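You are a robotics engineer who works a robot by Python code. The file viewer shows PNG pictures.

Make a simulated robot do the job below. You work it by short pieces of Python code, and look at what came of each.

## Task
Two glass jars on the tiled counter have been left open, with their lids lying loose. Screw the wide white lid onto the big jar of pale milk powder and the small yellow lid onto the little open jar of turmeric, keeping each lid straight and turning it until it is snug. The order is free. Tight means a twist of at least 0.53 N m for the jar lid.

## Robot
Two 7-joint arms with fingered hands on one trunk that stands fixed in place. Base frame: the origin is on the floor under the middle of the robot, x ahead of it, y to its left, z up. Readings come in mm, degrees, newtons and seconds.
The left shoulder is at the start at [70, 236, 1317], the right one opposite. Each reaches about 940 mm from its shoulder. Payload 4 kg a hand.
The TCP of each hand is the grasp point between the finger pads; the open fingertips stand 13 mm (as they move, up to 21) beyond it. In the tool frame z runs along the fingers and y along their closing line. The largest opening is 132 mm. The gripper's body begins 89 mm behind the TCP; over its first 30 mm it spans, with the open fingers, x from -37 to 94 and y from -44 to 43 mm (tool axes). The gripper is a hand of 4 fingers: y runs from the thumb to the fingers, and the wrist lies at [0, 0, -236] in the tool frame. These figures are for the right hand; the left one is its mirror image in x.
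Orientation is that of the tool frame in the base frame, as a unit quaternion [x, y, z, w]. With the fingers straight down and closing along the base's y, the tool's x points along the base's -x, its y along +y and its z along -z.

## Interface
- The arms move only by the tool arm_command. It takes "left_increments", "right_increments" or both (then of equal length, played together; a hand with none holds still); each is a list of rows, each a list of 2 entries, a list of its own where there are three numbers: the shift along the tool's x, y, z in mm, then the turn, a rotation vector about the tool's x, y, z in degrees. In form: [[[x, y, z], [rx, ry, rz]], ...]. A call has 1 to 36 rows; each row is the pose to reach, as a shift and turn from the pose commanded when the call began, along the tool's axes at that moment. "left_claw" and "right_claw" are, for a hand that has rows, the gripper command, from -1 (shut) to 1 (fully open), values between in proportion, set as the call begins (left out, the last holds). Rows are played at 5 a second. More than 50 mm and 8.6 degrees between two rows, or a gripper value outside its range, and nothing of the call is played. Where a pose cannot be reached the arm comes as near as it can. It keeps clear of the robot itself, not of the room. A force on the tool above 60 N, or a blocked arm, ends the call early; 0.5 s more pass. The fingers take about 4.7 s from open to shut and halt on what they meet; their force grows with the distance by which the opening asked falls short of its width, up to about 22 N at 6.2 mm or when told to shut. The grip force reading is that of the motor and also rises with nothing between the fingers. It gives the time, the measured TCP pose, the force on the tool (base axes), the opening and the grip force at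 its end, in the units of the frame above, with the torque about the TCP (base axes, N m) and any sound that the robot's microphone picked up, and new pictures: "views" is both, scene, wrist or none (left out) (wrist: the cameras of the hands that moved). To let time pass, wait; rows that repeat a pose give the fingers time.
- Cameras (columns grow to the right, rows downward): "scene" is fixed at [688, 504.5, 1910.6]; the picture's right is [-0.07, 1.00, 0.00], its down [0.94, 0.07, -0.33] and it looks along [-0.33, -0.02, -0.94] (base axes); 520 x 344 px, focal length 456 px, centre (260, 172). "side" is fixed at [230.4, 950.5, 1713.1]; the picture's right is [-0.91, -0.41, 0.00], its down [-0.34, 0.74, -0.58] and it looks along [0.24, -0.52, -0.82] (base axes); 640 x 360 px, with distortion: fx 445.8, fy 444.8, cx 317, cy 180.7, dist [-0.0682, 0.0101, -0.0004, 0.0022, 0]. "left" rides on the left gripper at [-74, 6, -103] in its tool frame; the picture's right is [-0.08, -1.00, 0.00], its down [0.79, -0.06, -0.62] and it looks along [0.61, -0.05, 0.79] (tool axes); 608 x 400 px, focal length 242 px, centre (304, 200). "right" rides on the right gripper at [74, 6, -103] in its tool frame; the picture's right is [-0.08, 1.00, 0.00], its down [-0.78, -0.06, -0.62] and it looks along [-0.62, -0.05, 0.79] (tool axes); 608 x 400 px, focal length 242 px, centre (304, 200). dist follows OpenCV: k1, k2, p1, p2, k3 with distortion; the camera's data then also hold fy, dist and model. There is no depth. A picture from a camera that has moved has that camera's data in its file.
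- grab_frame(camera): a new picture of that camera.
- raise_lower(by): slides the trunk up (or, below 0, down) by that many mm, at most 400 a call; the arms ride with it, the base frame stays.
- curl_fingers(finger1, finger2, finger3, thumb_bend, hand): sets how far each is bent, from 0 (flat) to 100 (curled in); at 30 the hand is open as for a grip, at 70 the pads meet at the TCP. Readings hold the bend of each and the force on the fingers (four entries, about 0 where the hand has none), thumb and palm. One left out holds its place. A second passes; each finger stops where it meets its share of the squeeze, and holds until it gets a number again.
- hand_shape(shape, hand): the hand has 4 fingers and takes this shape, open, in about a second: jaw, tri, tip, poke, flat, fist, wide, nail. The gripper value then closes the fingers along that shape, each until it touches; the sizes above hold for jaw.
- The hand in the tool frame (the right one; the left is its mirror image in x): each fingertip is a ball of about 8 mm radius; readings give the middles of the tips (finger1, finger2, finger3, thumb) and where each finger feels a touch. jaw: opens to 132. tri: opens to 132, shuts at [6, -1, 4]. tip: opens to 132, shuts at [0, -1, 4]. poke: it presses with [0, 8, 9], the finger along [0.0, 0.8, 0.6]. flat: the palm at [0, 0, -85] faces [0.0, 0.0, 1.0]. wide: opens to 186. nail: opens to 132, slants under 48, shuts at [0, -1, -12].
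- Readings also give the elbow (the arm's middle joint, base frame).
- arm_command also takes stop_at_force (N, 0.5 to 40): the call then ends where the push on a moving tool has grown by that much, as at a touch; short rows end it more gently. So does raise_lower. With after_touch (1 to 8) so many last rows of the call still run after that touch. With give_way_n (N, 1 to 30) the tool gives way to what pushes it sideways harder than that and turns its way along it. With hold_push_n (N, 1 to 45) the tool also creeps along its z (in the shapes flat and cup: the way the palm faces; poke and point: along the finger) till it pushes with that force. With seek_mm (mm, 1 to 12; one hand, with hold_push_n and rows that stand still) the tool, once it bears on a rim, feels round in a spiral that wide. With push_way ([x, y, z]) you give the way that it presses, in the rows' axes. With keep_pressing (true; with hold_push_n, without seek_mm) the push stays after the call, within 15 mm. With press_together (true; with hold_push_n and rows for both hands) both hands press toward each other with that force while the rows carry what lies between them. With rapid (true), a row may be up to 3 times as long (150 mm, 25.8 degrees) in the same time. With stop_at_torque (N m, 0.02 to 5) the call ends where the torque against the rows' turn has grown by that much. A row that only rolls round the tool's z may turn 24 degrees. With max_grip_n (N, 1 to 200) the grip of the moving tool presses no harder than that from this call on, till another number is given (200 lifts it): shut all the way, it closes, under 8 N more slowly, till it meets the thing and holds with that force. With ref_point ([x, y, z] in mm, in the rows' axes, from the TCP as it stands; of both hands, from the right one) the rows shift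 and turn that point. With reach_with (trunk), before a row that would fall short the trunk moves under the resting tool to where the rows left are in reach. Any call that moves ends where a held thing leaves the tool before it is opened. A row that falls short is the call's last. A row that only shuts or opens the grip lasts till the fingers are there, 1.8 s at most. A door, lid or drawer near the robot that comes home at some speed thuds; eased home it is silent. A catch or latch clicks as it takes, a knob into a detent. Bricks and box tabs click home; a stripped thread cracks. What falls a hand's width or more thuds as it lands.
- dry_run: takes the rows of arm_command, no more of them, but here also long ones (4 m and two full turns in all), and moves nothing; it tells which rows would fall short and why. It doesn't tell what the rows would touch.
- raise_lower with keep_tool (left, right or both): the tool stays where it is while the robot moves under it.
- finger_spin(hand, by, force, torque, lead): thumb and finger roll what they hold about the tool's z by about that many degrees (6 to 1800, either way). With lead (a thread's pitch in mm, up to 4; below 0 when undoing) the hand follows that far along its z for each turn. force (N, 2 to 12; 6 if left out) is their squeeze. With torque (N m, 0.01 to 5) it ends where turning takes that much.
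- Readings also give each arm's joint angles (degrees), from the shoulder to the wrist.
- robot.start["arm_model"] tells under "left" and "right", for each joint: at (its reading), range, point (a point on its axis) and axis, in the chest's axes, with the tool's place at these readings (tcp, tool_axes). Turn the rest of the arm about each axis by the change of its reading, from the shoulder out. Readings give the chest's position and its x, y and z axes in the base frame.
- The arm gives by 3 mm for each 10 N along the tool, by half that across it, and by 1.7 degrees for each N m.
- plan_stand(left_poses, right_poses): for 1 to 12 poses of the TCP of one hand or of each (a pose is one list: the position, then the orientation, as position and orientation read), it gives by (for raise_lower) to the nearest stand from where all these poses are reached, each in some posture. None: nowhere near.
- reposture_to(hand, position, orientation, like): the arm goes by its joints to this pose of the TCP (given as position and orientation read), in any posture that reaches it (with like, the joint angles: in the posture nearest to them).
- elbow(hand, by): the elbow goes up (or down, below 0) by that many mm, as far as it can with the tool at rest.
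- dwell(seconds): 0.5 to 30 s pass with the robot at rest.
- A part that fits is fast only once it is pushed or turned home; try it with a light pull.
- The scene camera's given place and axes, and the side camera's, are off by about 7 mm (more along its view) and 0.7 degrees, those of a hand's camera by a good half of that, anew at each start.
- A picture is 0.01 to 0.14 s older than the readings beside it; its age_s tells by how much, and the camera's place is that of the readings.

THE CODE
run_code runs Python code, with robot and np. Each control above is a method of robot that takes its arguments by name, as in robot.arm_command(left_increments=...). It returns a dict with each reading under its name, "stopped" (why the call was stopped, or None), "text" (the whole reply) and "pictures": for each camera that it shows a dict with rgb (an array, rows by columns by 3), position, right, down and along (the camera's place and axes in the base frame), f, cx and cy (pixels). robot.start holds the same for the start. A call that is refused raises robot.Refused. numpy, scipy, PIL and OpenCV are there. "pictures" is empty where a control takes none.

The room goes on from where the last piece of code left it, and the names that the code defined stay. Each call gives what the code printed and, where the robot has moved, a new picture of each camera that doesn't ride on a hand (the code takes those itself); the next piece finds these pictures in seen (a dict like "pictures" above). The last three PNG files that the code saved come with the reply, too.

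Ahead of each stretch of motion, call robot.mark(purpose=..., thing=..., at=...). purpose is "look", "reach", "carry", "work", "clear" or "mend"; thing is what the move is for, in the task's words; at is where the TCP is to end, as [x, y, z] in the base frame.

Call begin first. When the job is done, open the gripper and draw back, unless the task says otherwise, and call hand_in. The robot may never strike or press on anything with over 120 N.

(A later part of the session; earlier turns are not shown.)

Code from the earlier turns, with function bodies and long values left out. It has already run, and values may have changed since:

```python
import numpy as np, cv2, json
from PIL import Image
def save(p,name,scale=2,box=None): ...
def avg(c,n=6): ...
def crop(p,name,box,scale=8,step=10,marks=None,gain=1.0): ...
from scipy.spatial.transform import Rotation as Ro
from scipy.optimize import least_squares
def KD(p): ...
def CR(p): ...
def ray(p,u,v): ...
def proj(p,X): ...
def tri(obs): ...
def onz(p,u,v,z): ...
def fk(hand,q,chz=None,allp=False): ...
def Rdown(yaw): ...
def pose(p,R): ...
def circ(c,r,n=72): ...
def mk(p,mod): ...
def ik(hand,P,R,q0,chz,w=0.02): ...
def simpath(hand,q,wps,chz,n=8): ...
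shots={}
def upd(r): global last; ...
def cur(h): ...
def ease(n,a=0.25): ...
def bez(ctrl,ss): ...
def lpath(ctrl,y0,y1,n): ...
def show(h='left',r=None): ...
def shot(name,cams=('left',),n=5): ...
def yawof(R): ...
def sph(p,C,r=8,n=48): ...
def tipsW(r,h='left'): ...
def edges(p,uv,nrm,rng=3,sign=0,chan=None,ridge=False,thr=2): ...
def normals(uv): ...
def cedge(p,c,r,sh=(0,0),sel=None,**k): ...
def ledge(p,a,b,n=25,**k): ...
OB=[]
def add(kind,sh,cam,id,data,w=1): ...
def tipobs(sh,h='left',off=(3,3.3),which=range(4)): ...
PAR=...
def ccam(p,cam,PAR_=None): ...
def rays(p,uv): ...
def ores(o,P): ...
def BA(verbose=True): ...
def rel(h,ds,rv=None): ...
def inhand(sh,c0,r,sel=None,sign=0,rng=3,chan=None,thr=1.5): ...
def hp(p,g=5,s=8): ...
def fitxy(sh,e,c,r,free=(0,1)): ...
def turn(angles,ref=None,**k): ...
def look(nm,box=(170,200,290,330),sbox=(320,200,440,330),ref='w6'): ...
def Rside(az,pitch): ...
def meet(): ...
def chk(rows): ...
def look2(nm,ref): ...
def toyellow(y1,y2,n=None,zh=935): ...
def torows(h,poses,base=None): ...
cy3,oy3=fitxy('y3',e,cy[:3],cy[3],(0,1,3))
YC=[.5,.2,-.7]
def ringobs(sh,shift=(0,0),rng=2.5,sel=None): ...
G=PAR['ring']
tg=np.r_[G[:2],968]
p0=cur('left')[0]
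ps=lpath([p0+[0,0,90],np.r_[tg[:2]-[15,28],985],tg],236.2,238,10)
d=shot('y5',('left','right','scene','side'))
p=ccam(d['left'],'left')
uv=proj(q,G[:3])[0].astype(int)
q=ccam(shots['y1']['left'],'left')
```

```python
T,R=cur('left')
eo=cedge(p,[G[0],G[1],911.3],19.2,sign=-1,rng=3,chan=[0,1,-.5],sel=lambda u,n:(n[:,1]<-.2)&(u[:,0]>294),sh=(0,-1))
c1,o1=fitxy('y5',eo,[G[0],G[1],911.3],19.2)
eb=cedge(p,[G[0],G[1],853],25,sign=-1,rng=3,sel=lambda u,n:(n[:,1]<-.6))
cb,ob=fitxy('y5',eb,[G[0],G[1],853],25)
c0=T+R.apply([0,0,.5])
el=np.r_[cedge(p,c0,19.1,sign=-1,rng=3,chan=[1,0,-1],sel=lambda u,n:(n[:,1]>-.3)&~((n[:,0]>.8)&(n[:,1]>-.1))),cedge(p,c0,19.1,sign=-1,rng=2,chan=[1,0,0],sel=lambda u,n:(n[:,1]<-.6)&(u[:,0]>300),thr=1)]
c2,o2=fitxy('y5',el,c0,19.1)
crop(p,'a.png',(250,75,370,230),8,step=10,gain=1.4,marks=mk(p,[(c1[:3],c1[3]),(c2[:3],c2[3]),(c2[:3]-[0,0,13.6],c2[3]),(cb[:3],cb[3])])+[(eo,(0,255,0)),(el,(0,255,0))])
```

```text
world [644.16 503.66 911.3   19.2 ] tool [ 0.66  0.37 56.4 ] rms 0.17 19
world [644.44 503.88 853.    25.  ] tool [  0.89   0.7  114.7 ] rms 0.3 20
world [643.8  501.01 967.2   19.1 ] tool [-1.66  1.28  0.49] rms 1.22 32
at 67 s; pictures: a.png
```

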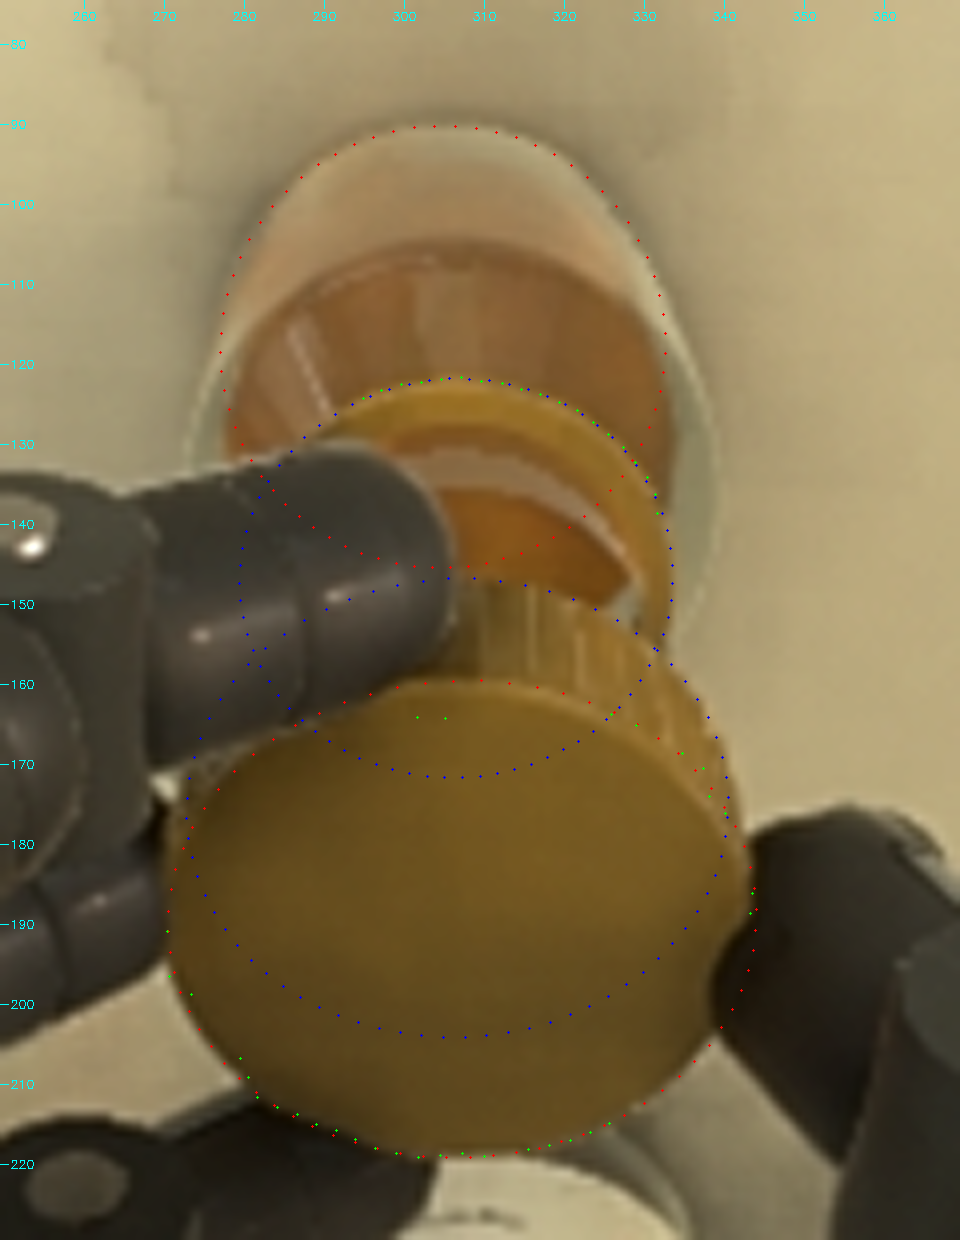

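```python
for k,d_ in shots.items():
    if 'left' in d_:
        r_=d_['r'];print(k,Ro.from_quat(r_['left_orientation']).inv().apply(d_['left']['position']-np.array(r_['left_position'])))
el2=el[np.abs(ores(('c','y5','left','x',el,1),dict(PAR,x=c2)))<1.2]
fitxy('y5',el2,c0,19.1,(0,1,2));fitxy('y5',el2,c0,18.9,(0,1,2))
fitxy('y4',el2,np.r_[cy3[:2],863.7],19.1,(0,1,3))
```

```text
start [ -74.1    4.6 -102.7]
low [ -74.7     5.   -101.71]
w1 [ -73.81    4.59 -103.16]
w2 [ -75.77    4.82 -103.8 ]
w3 [ -75.44    6.09 -101.7 ]
w4 [ -76.03    7.43 -102.41]
w5 [ -75.54    5.1  -103.59]
w6 [ -74.95    6.69 -103.1 ]
w7 [ -74.41    5.25 -104.13]
w8 [ -74.35    3.38 -103.66]
w9 [ -74.61    4.79 -102.  ]
w10 [ -74.48    6.82 -102.6 ]
w11 [ -74.91    5.84 -102.36]
w12 [ -75.08    3.55 -103.18]
w13 [ -74.15    2.96 -102.65]
w14 [ -76.28    3.73 -102.7 ]
y1 [ -74.22    4.45 -102.03]
y2 [ -75.54    6.72 -102.79]
y3 [ -74.18    5.4  -103.75]
y4 [ -74.86    7.5  -104.02]
y5 [ -74.86    7.32 -102.17]
world [643.96 501.31 966.72  19.1 ] tool [-1.33  1.27  0.97] rms 0.45 29
world [643.63 500.59 967.79  18.9 ] tool [-2.1   1.37 -0.1 ] rms 0.45 29
world [567.61 352.88 863.7   19.33] tool [-0.45  1.16  0.4 ] rms 0.44 29
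at 67 s; pictures: none, as the robot has not moved
```

```python
upd(robot.arm_command(left_increments=[[[1.7*min(1,s*1.5),-.7*min(1,s*1.5),21*s],[0,0,0]] for s in ease(4,.4)]));show()
d=shot('y6',('left','right','scene','side'));p=ccam(d['left'],'left')
def relcheck(sh):
    p=ccam(shots[sh]['left'],'left');T,R=cur('left')
    eb=cedge(p,cb[:3],25,sign=-1,rng=4,sel=lambda u,n:(n[:,1]<-.6));b_,ob=fitxy(sh,eb,cb[:3],25)
    eo=cedge(p,np.r_[b_[:2],911.3],19.2,sign=-1,rng=3,chan=[0,1,-.5],sel=lambda u,n:(n[:,1]<-.5)&(u[:,0]>305));c1,o1=fitxy(sh,eo,np.r_[b_[:2],911.3],19.2)
    c2,o2=fitxy(sh,el2,T,19.1,(0,1,2));print('rel',o1-o2)
    crop(p,'a.png',(250,75,370,230),8,step=10,gain=1.4,marks=mk(p,[(c1[:3],c1[3]),(c2[:3],c2[3]),(c2[:3]-[0,0,13.6],c2[3]),(b_[:3],25)])+[(eo,(0,255,0))])
    return o1-o2
dd=relcheck('y6')
crop(d['right'],'b.png',(460,40,608,200),7,gain=1.6)
```

```text
t 68.0 stopped: None chest [4.8, 4.1, 1207.3]
  left_position [645.3, 505.1, 947.4]
  left_orientation [0.875, 0.483, 0.0, -0.001]
  left_wrist_force [0.3, -0.2, 0.0]
  left_moment [-0.03, -0.02, -0.02]
  left_grip_width 23.4
  left_grasp_force 21.9
  left_shape jaw
  left_bend [69.0, 60.0, 71.0, 60.0]
  left_finger forces [7.2, 7.0, 6.1, 0.0, 19.9, 0.0]
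  left_fingertips [[-22.4, 10.5, 5.4], [0.5, 23.8, 5.0], [22.6, 5.6, 5.2], [0.0, -25.9, 3.4]]
  left_touch [[-18.1, 7.5, 3.2], [-0.1, 18.6, 5.1], [17.6, 4.3, 3.6], [-1.8, -18.8, 2.8]]
  left_joint angles [117.0, 14.5, 144.0, 58.3, 43.9, 51.9, 155.4]
  left_elbow [379.0, 340.7, 1338.3]
  left joints allow a turn about the tool's z of [360.0, -20.0]
  yaw -122.2 z [-0.001, 0.0018, -1.0]
world [644.69 503.77 853.    25.  ] tool [-1.55  0.36 94.4 ] rms 0.36 20
world [644.18 504.12 911.3   19.2 ] tool [-1.46 -0.36 36.1 ] rms 0.15 11
world [645.28 503.86 947.9   19.1 ] tool [-1.06  0.64 -0.5 ] rms 0.45 29
rel [-0.41 -1.   36.6 ]
at 68 s; pictures: scene, side, a.png, b.png
```

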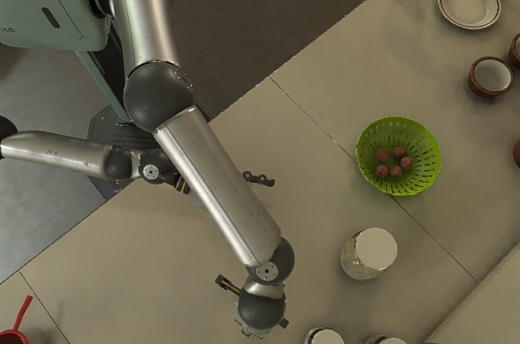

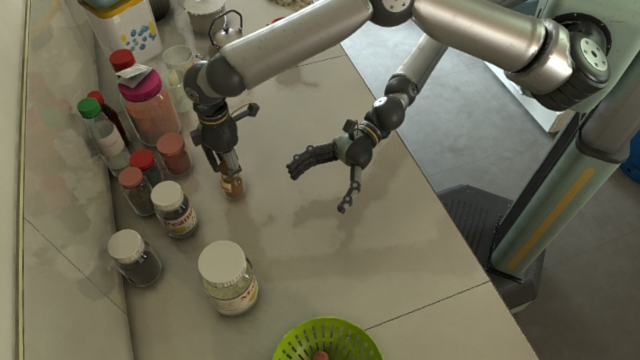

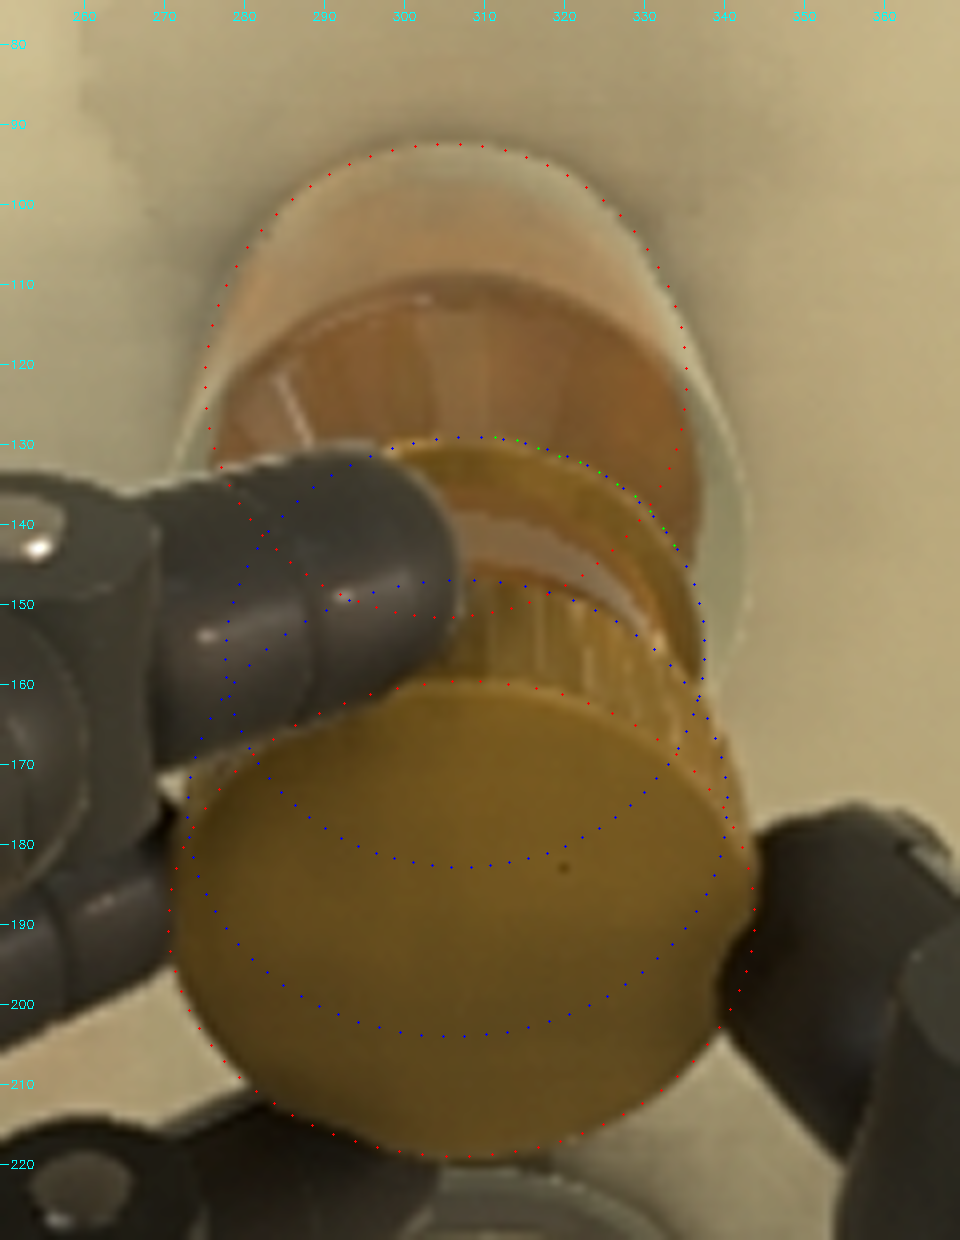

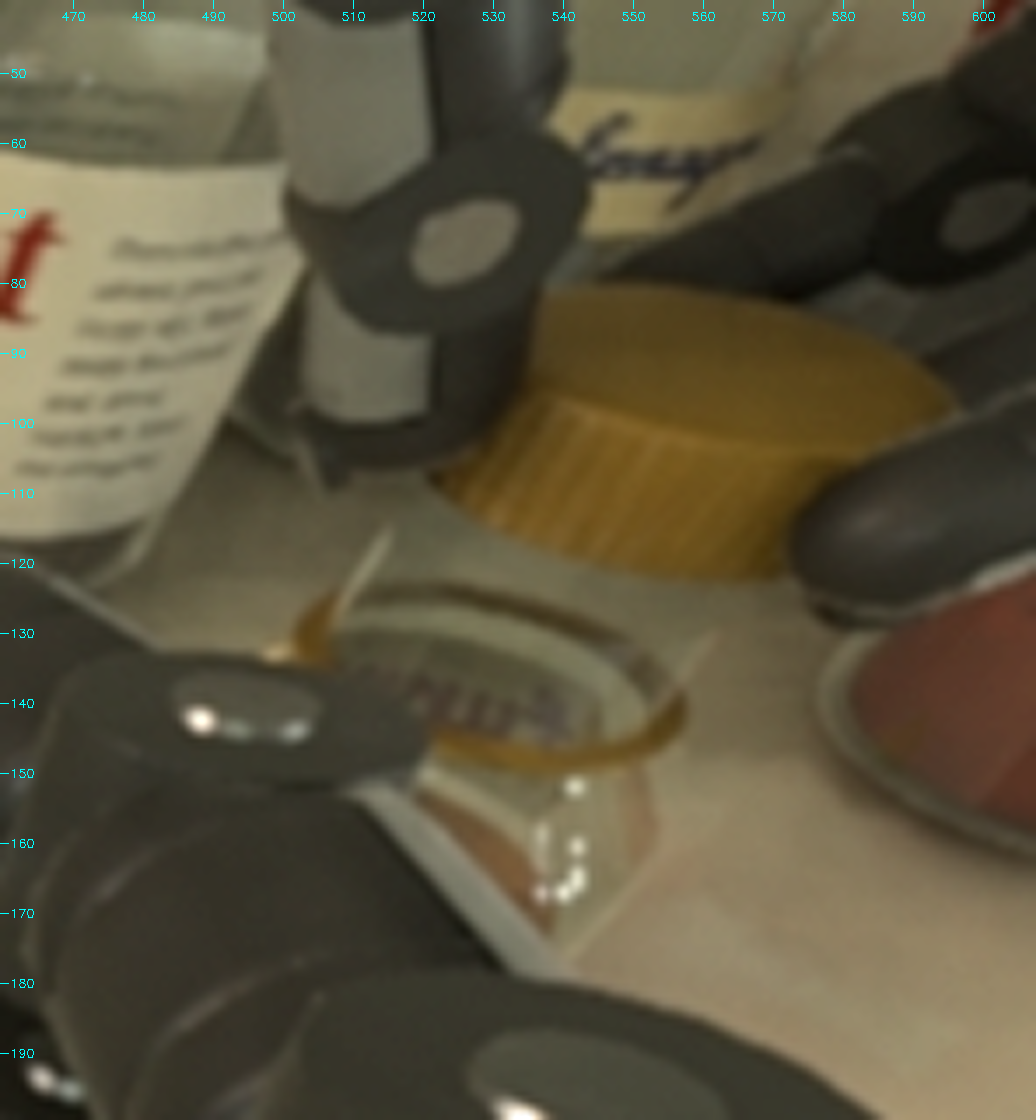

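```python
rows=[[[-.3,-.5,2.0*(i+1)],[0,0,0]] for i in range(10)]
upd(robot.arm_command(left_increments=rows,stop_at_force=3));show()
def look3(nm,ref):
    d=shot(nm,('left','right','scene','side'))
    Image.fromarray(np.hstack([crop(shots[k]['left'],None,(240,70,380,235),5,gain=1.5) for k in(ref,nm)])).save('a.png')
    Image.fromarray(np.hstack([crop(shots[k]['right'],None,(460,40,608,200),5,gain=1.6) for k in(ref,nm)])).save('b.png')
    Image.fromarray(np.hstack([crop(shots[k]['side'],None,(195,135,270,210),10,gain=1.5) for k in(ref,nm)])).save('c.png')
look3('y7','y6')
```

```text
t 69.8 stopped: stopped in row 7 (left hand): the force on the tool changed by as much as was asked; the commanded pose now lies on the row's line, as far along as the tool got chest [4.6, 4.0, 1207.2]
  left_position [644.5, 505.0, 938.6]
  left_orientation [0.875, 0.483, 0.001, -0.002]
  left_wrist_force [0.2, 0.8, 1.2]
  left_moment [-0.02, -0.04, 0.0]
  left_grip_width 23.5
  left_grasp_force 22.1
  left_shape jaw
  left_bend [69.0, 60.0, 71.0, 60.0]
  left_finger forces [7.3, 7.7, 6.1, 0.0, 20.1, 0.0]
  left_fingertips [[-23.0, 8.8, 4.9], [0.5, 23.8, 5.0], [22.6, 5.6, 5.2], [0.0, -25.9, 3.4]]
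  left_touch [[-18.4, 6.8, 4.4], [0.2, 19.4, 5.3], [18.8, 4.4, 4.4], [-1.5, -19.8, 2.7]]
  left_joint angles [116.2, 14.3, 144.1, 58.6, 43.4, 50.9, 155.1]
  left_elbow [379.6, 341.6, 1332.3]
  left joints allow a turn about the tool's z of [360.0, -20.0]
  stopped in row 7 (left hand) the force on the tool changed by as much as was asked; the commanded pose now lies on the row's line, as far along as the tool got
  yaw -122.2 z [-0.0002, 0.0045, -1.0]
at 70 s; pictures: scene, side, a.png, b.png, c.png
```

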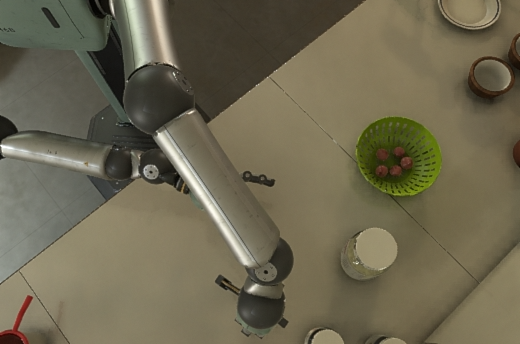

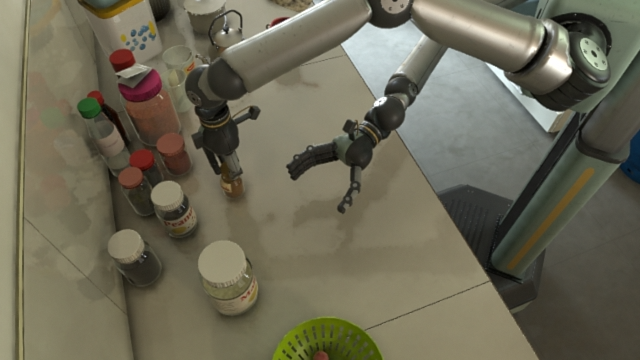

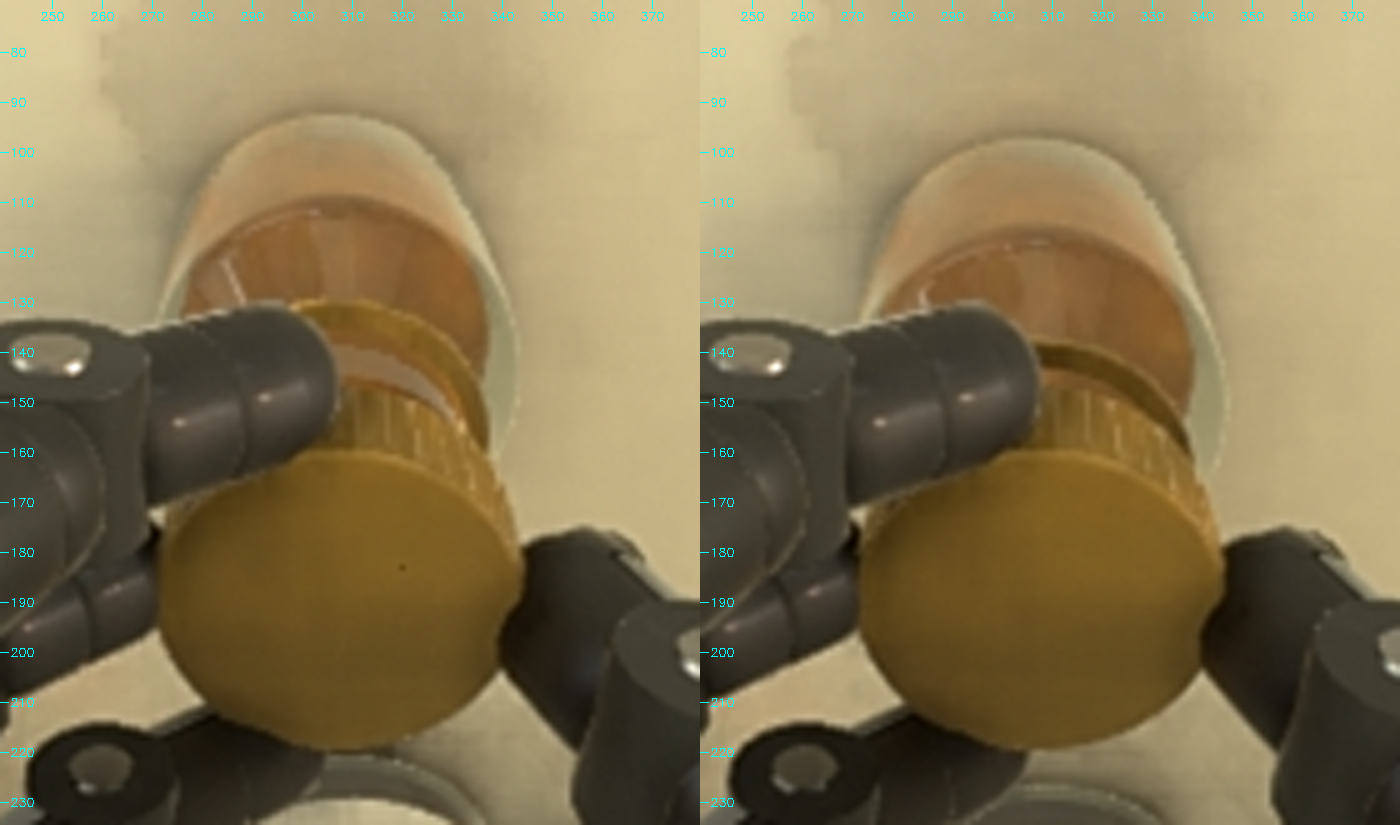

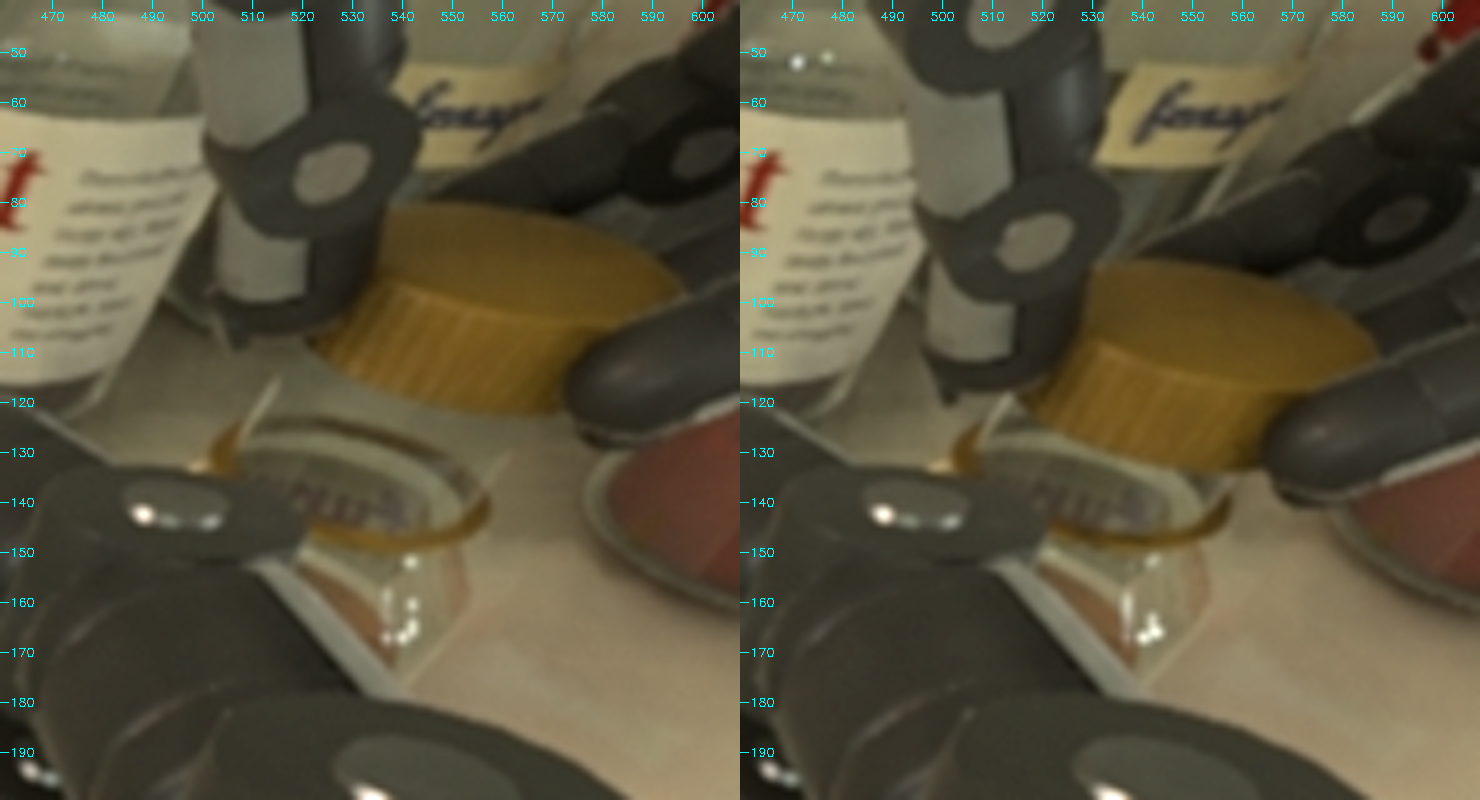

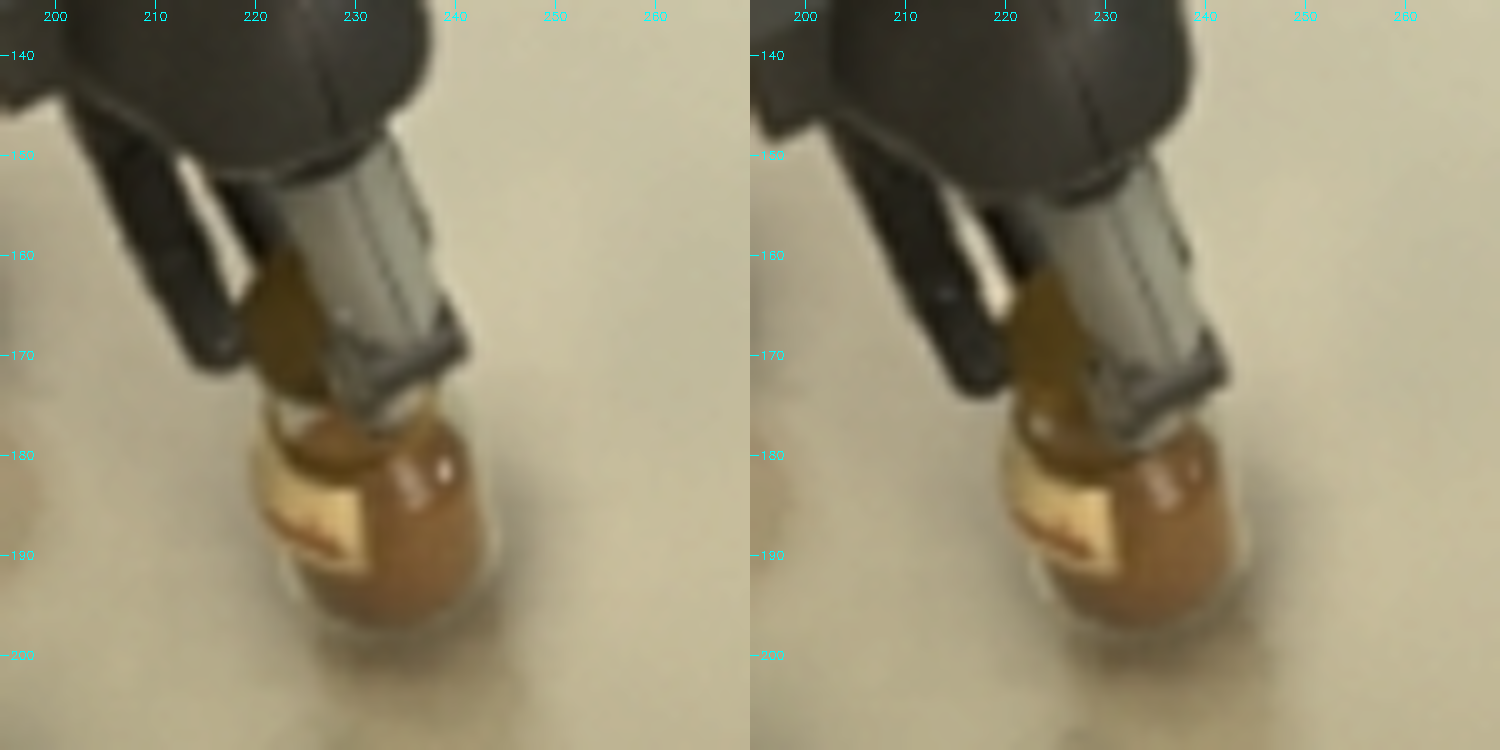

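```python
dd=relcheck('y7')
d=shots['y7'];q=ccam(d['right'],'right');p=ccam(d['left'],'left')
crop(q,'b.png',(485,80,605,165),11,gain=1.8,step=5)
crop(hp(ccam(shots['y2']['right'],'right'),7,12),'c.png',(485,80,605,165),11,step=5)
```

```text
world [644.14 503.33 853.    25.  ] tool [-1.92  0.81 85.59] rms 0.26 20
world [643.87 503.09 911.3   19.2 ] tool [-2.05  0.55 27.29] rms 0.17 11
world [644.28 502.44 938.77  19.1 ] tool [-2.28  1.17 -0.18] rms 0.45 29
rel [ 0.24 -0.62 27.47]
at 70 s; pictures: a.png, b.png, c.png
```

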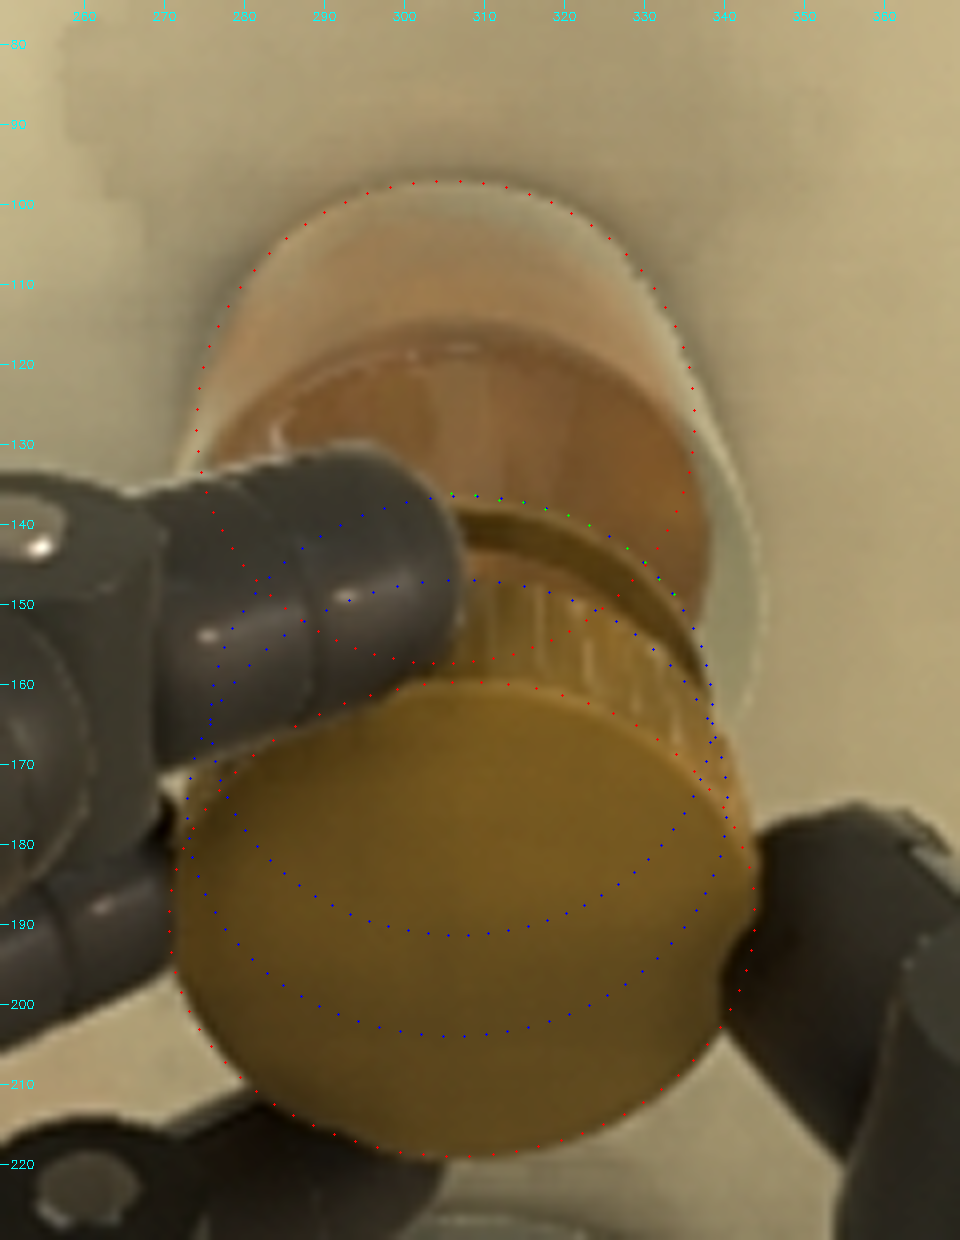

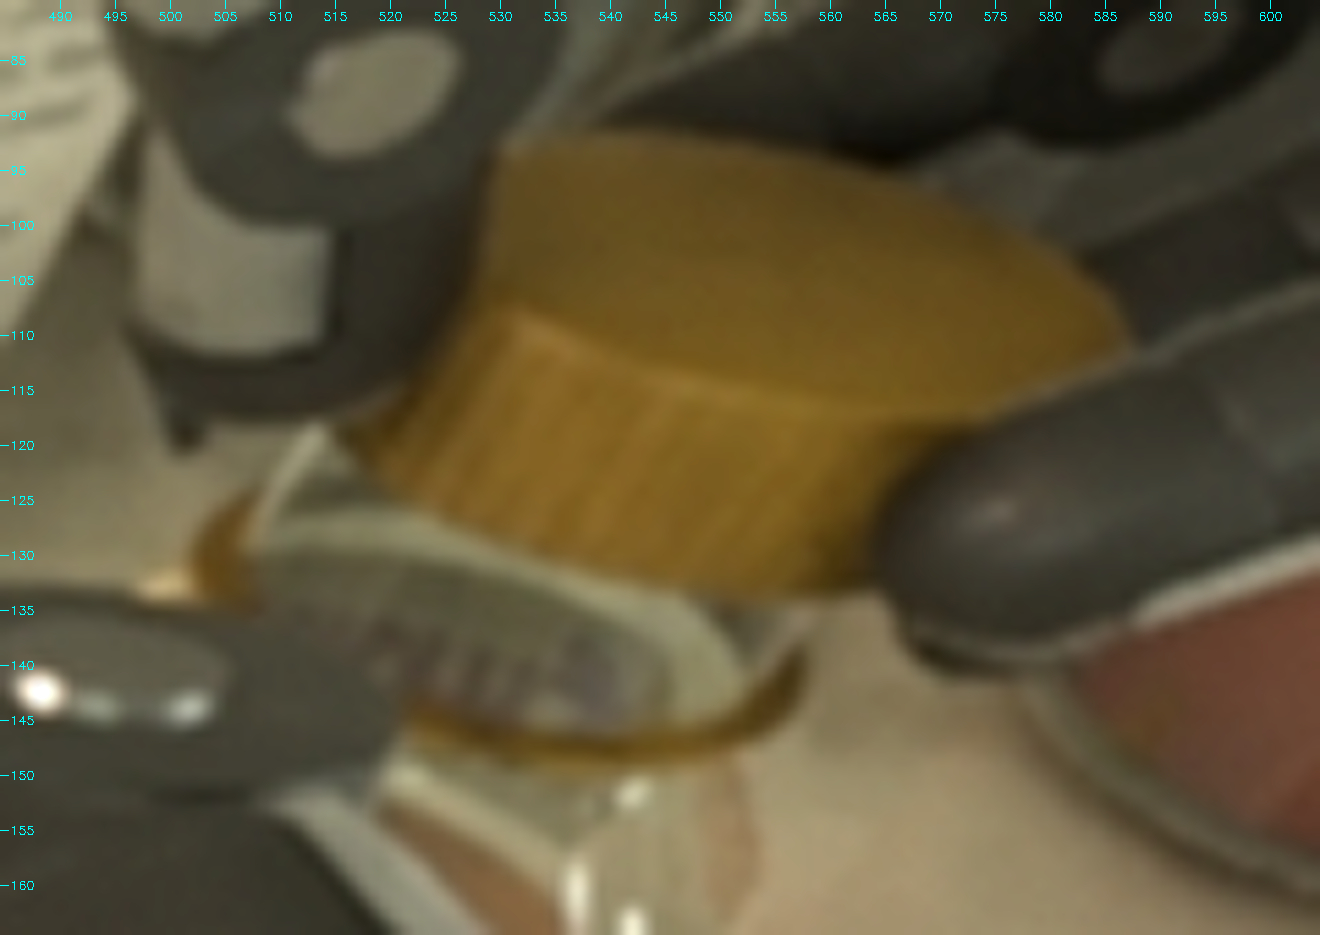

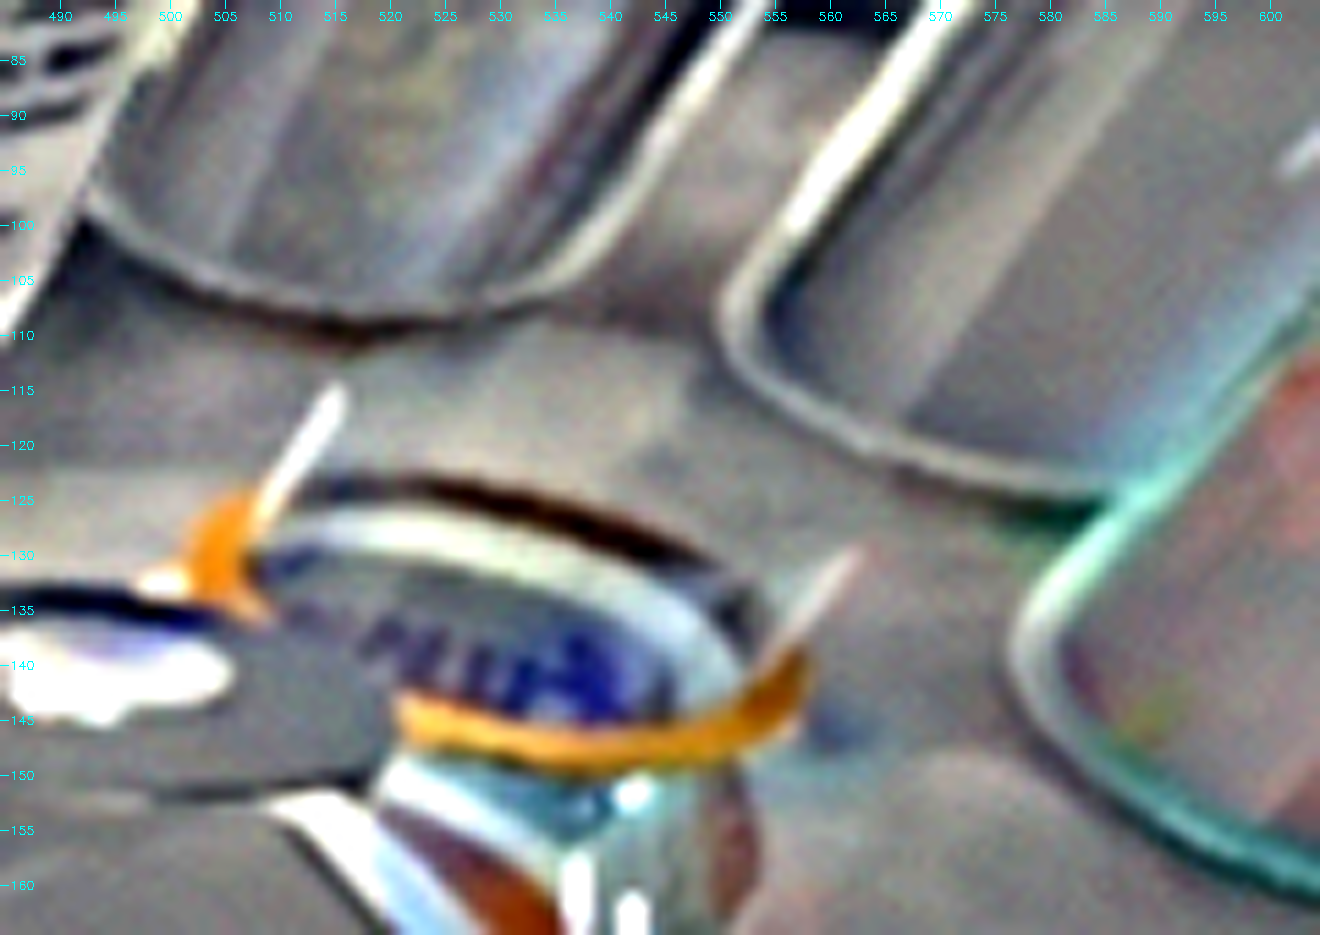

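```python
O=q['position']
az=lambda uv:np.degrees(np.arctan2(*rays(q,uv)[:,[1,0]].T))
aL=az([[508,127],[515,115.5]]);aR=az([[554,140],[562,130]]);print(aL,aR)
ac=(aL.mean()+aR.mean())/2;Dd=np.linalg.norm(np.array([644.3,503.6])-O[:2]);print(ac,Dd,'neck r',Dd*np.sin(np.radians(aL.mean()-aR.mean())/2))
J=O[:2]+Dd*np.array([np.cos(np.radians(ac)),np.sin(np.radians(ac))]);print(J)
for uv in[[515.5,114.5],[562.5,129.5],[504,130],[556,142]]:
    r_=rays(q,[uv])[0];print('z',O[2]+r_[2]/np.hypot(*r_[:2])*Dd)
top=np.array([(535,92.2),(545,91.7),(555,92.7),(565,95),(575,98.8),(582,103),(587,109),(531,108),(540,112.5),(550,115.5),(560,117.3),(570,117.7)])
bot=np.array([(516,120),(520,123.8),(530,129),(540,132.4),(550,134),(560,133.8)])
def f(x): return np.r_[ores(('c','y7','right','x',top,1),dict(PAR,x=np.r_[x[:3],18.9])),ores(('c','y7','right','x',bot,1),dict(PAR,x=np.r_[x[:2],x[3],19.3]))]
s=least_squares(f,[J[0],J[1],938,925]);print(s.x,s.fun)
v=s.x[:2]-O[:2];print('lid lateral (left +)',Dd*np.radians(np.degrees(np.arctan2(v[1],v[0]))-ac),'dist',np.linalg.norm(v))
crop(q,'b.png',(485,80,605,165),11,gain=1.8,step=5,marks=mk(q,[(s.x[:3],18.9),(s.x[[0,1,3]],19.3),(np.r_[J,913],19.2)]))
```

```text
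[29.02 29.05] [21.69 21.72]
25.369929296101944 249.97620354945607 neck r 15.97135015324104
[644.43 503.32]
z 923.9686341810371
z 922.5186209753722
z 908.8258123589354
z 912.0327284097099
[641.89 500.33 939.88 927.03] [ 0.22  0.28  0.25  0.13 -0.06 -0.24 -0.32 -0.22  0.02  0.12  0.21  0.17 -0.38 -0.16 -0.02  0.26  0.26 -0.01]
lid lateral (left +) -1.6332106769261 dist 246.40848824922432
at 70 s; pictures: b.png
```

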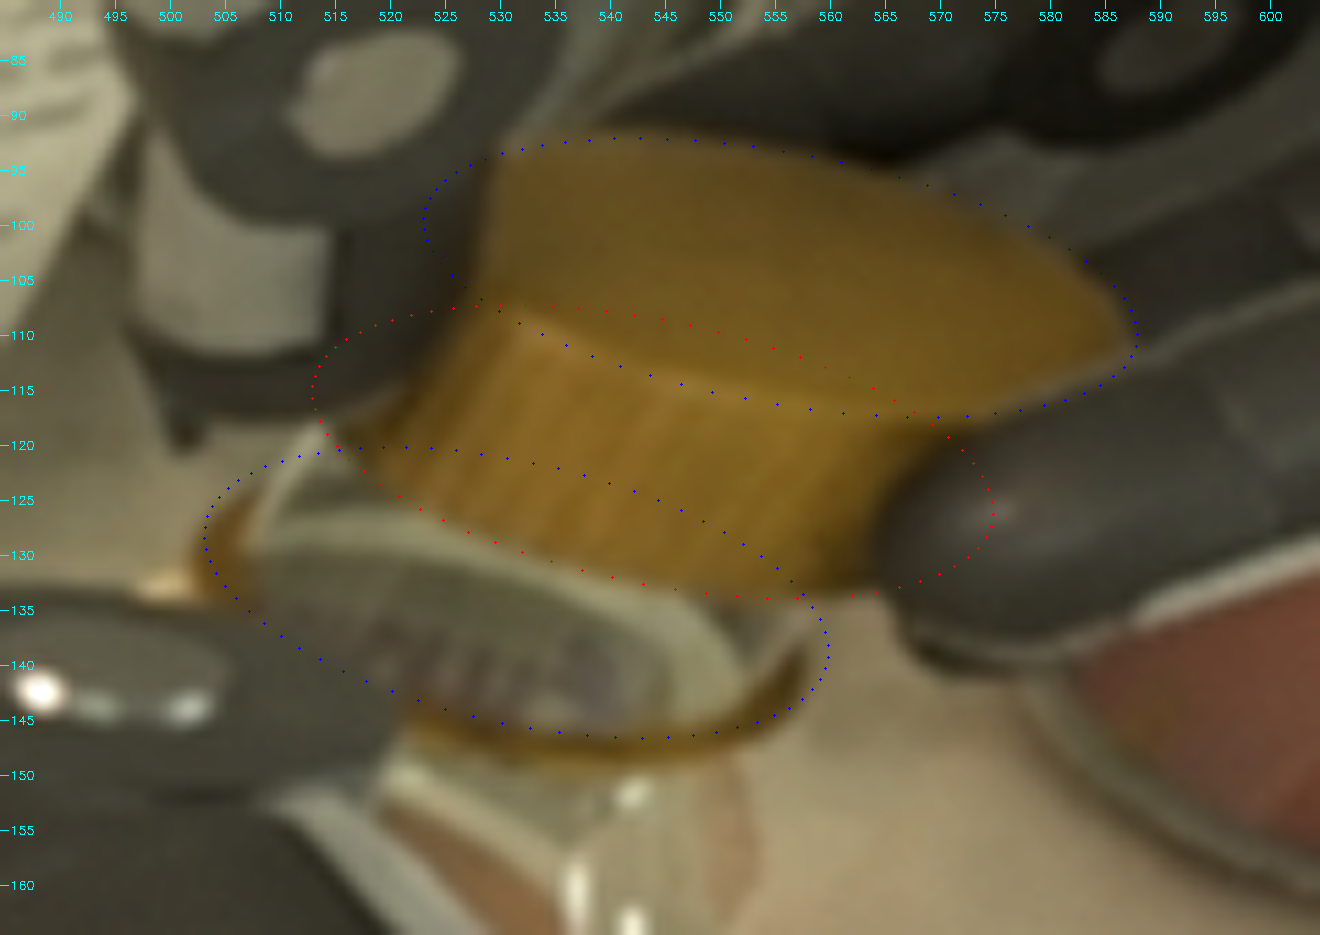

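```python
rows=[[[.8,-.3,-1.2],[0,0,0]],[[1.8,-.7,-.8],[0,0,0]]]+[[[1.8,-.7,z],[0,0,0]] for z in np.arange(1,14,1.7)]
upd(robot.arm_command(left_increments=rows,stop_at_force=4));show()
look3('y8','y7')
```

```text
t 72.3 stopped: stopped in row 10 (left hand): the force on the tool changed by as much as was asked; the commanded pose now lies on the row's line, as far along as the tool got chest [4.5, 4.1, 1207.2]
  left_position [643.8, 506.9, 932.0]
  left_orientation [0.875, 0.483, 0.0, -0.001]
  left_wrist_force [-0.4, 1.7, 1.1]
  left_moment [0.01, -0.02, -0.01]
  left_grip_width 23.6
  left_grasp_force 21.8
  left_shape jaw
  left_bend [69.0, 61.0, 71.0, 60.0]
  left_finger forces [7.2, 8.3, 6.3, 0.0, 20.7, 0.0]
  left_fingertips [[-23.0, 8.8, 4.9], [-0.3, 24.0, 3.6], [22.6, 5.6, 5.2], [0.0, -25.9, 3.4]]
  left_touch [[-18.4, 7.3, 4.5], [0.7, 19.2, 3.4], [17.5, 3.3, 4.2], [-1.3, -19.4, 3.1]]
  left_joint angles [115.5, 14.5, 144.1, 58.7, 43.1, 50.3, 154.7]
  left_elbow [381.3, 339.6, 1325.4]
  left joints allow a turn about the tool's z of [360.0, -20.0]
  stopped in row 10 (left hand) the force on the tool changed by as much as was asked; the commanded pose now lies on the row's line, as far along as the tool got
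  yaw -122.2 z [-0.001, 0.0018, -1.0]
at 72 s; pictures: scene, side, a.png, b.png, c.png
```

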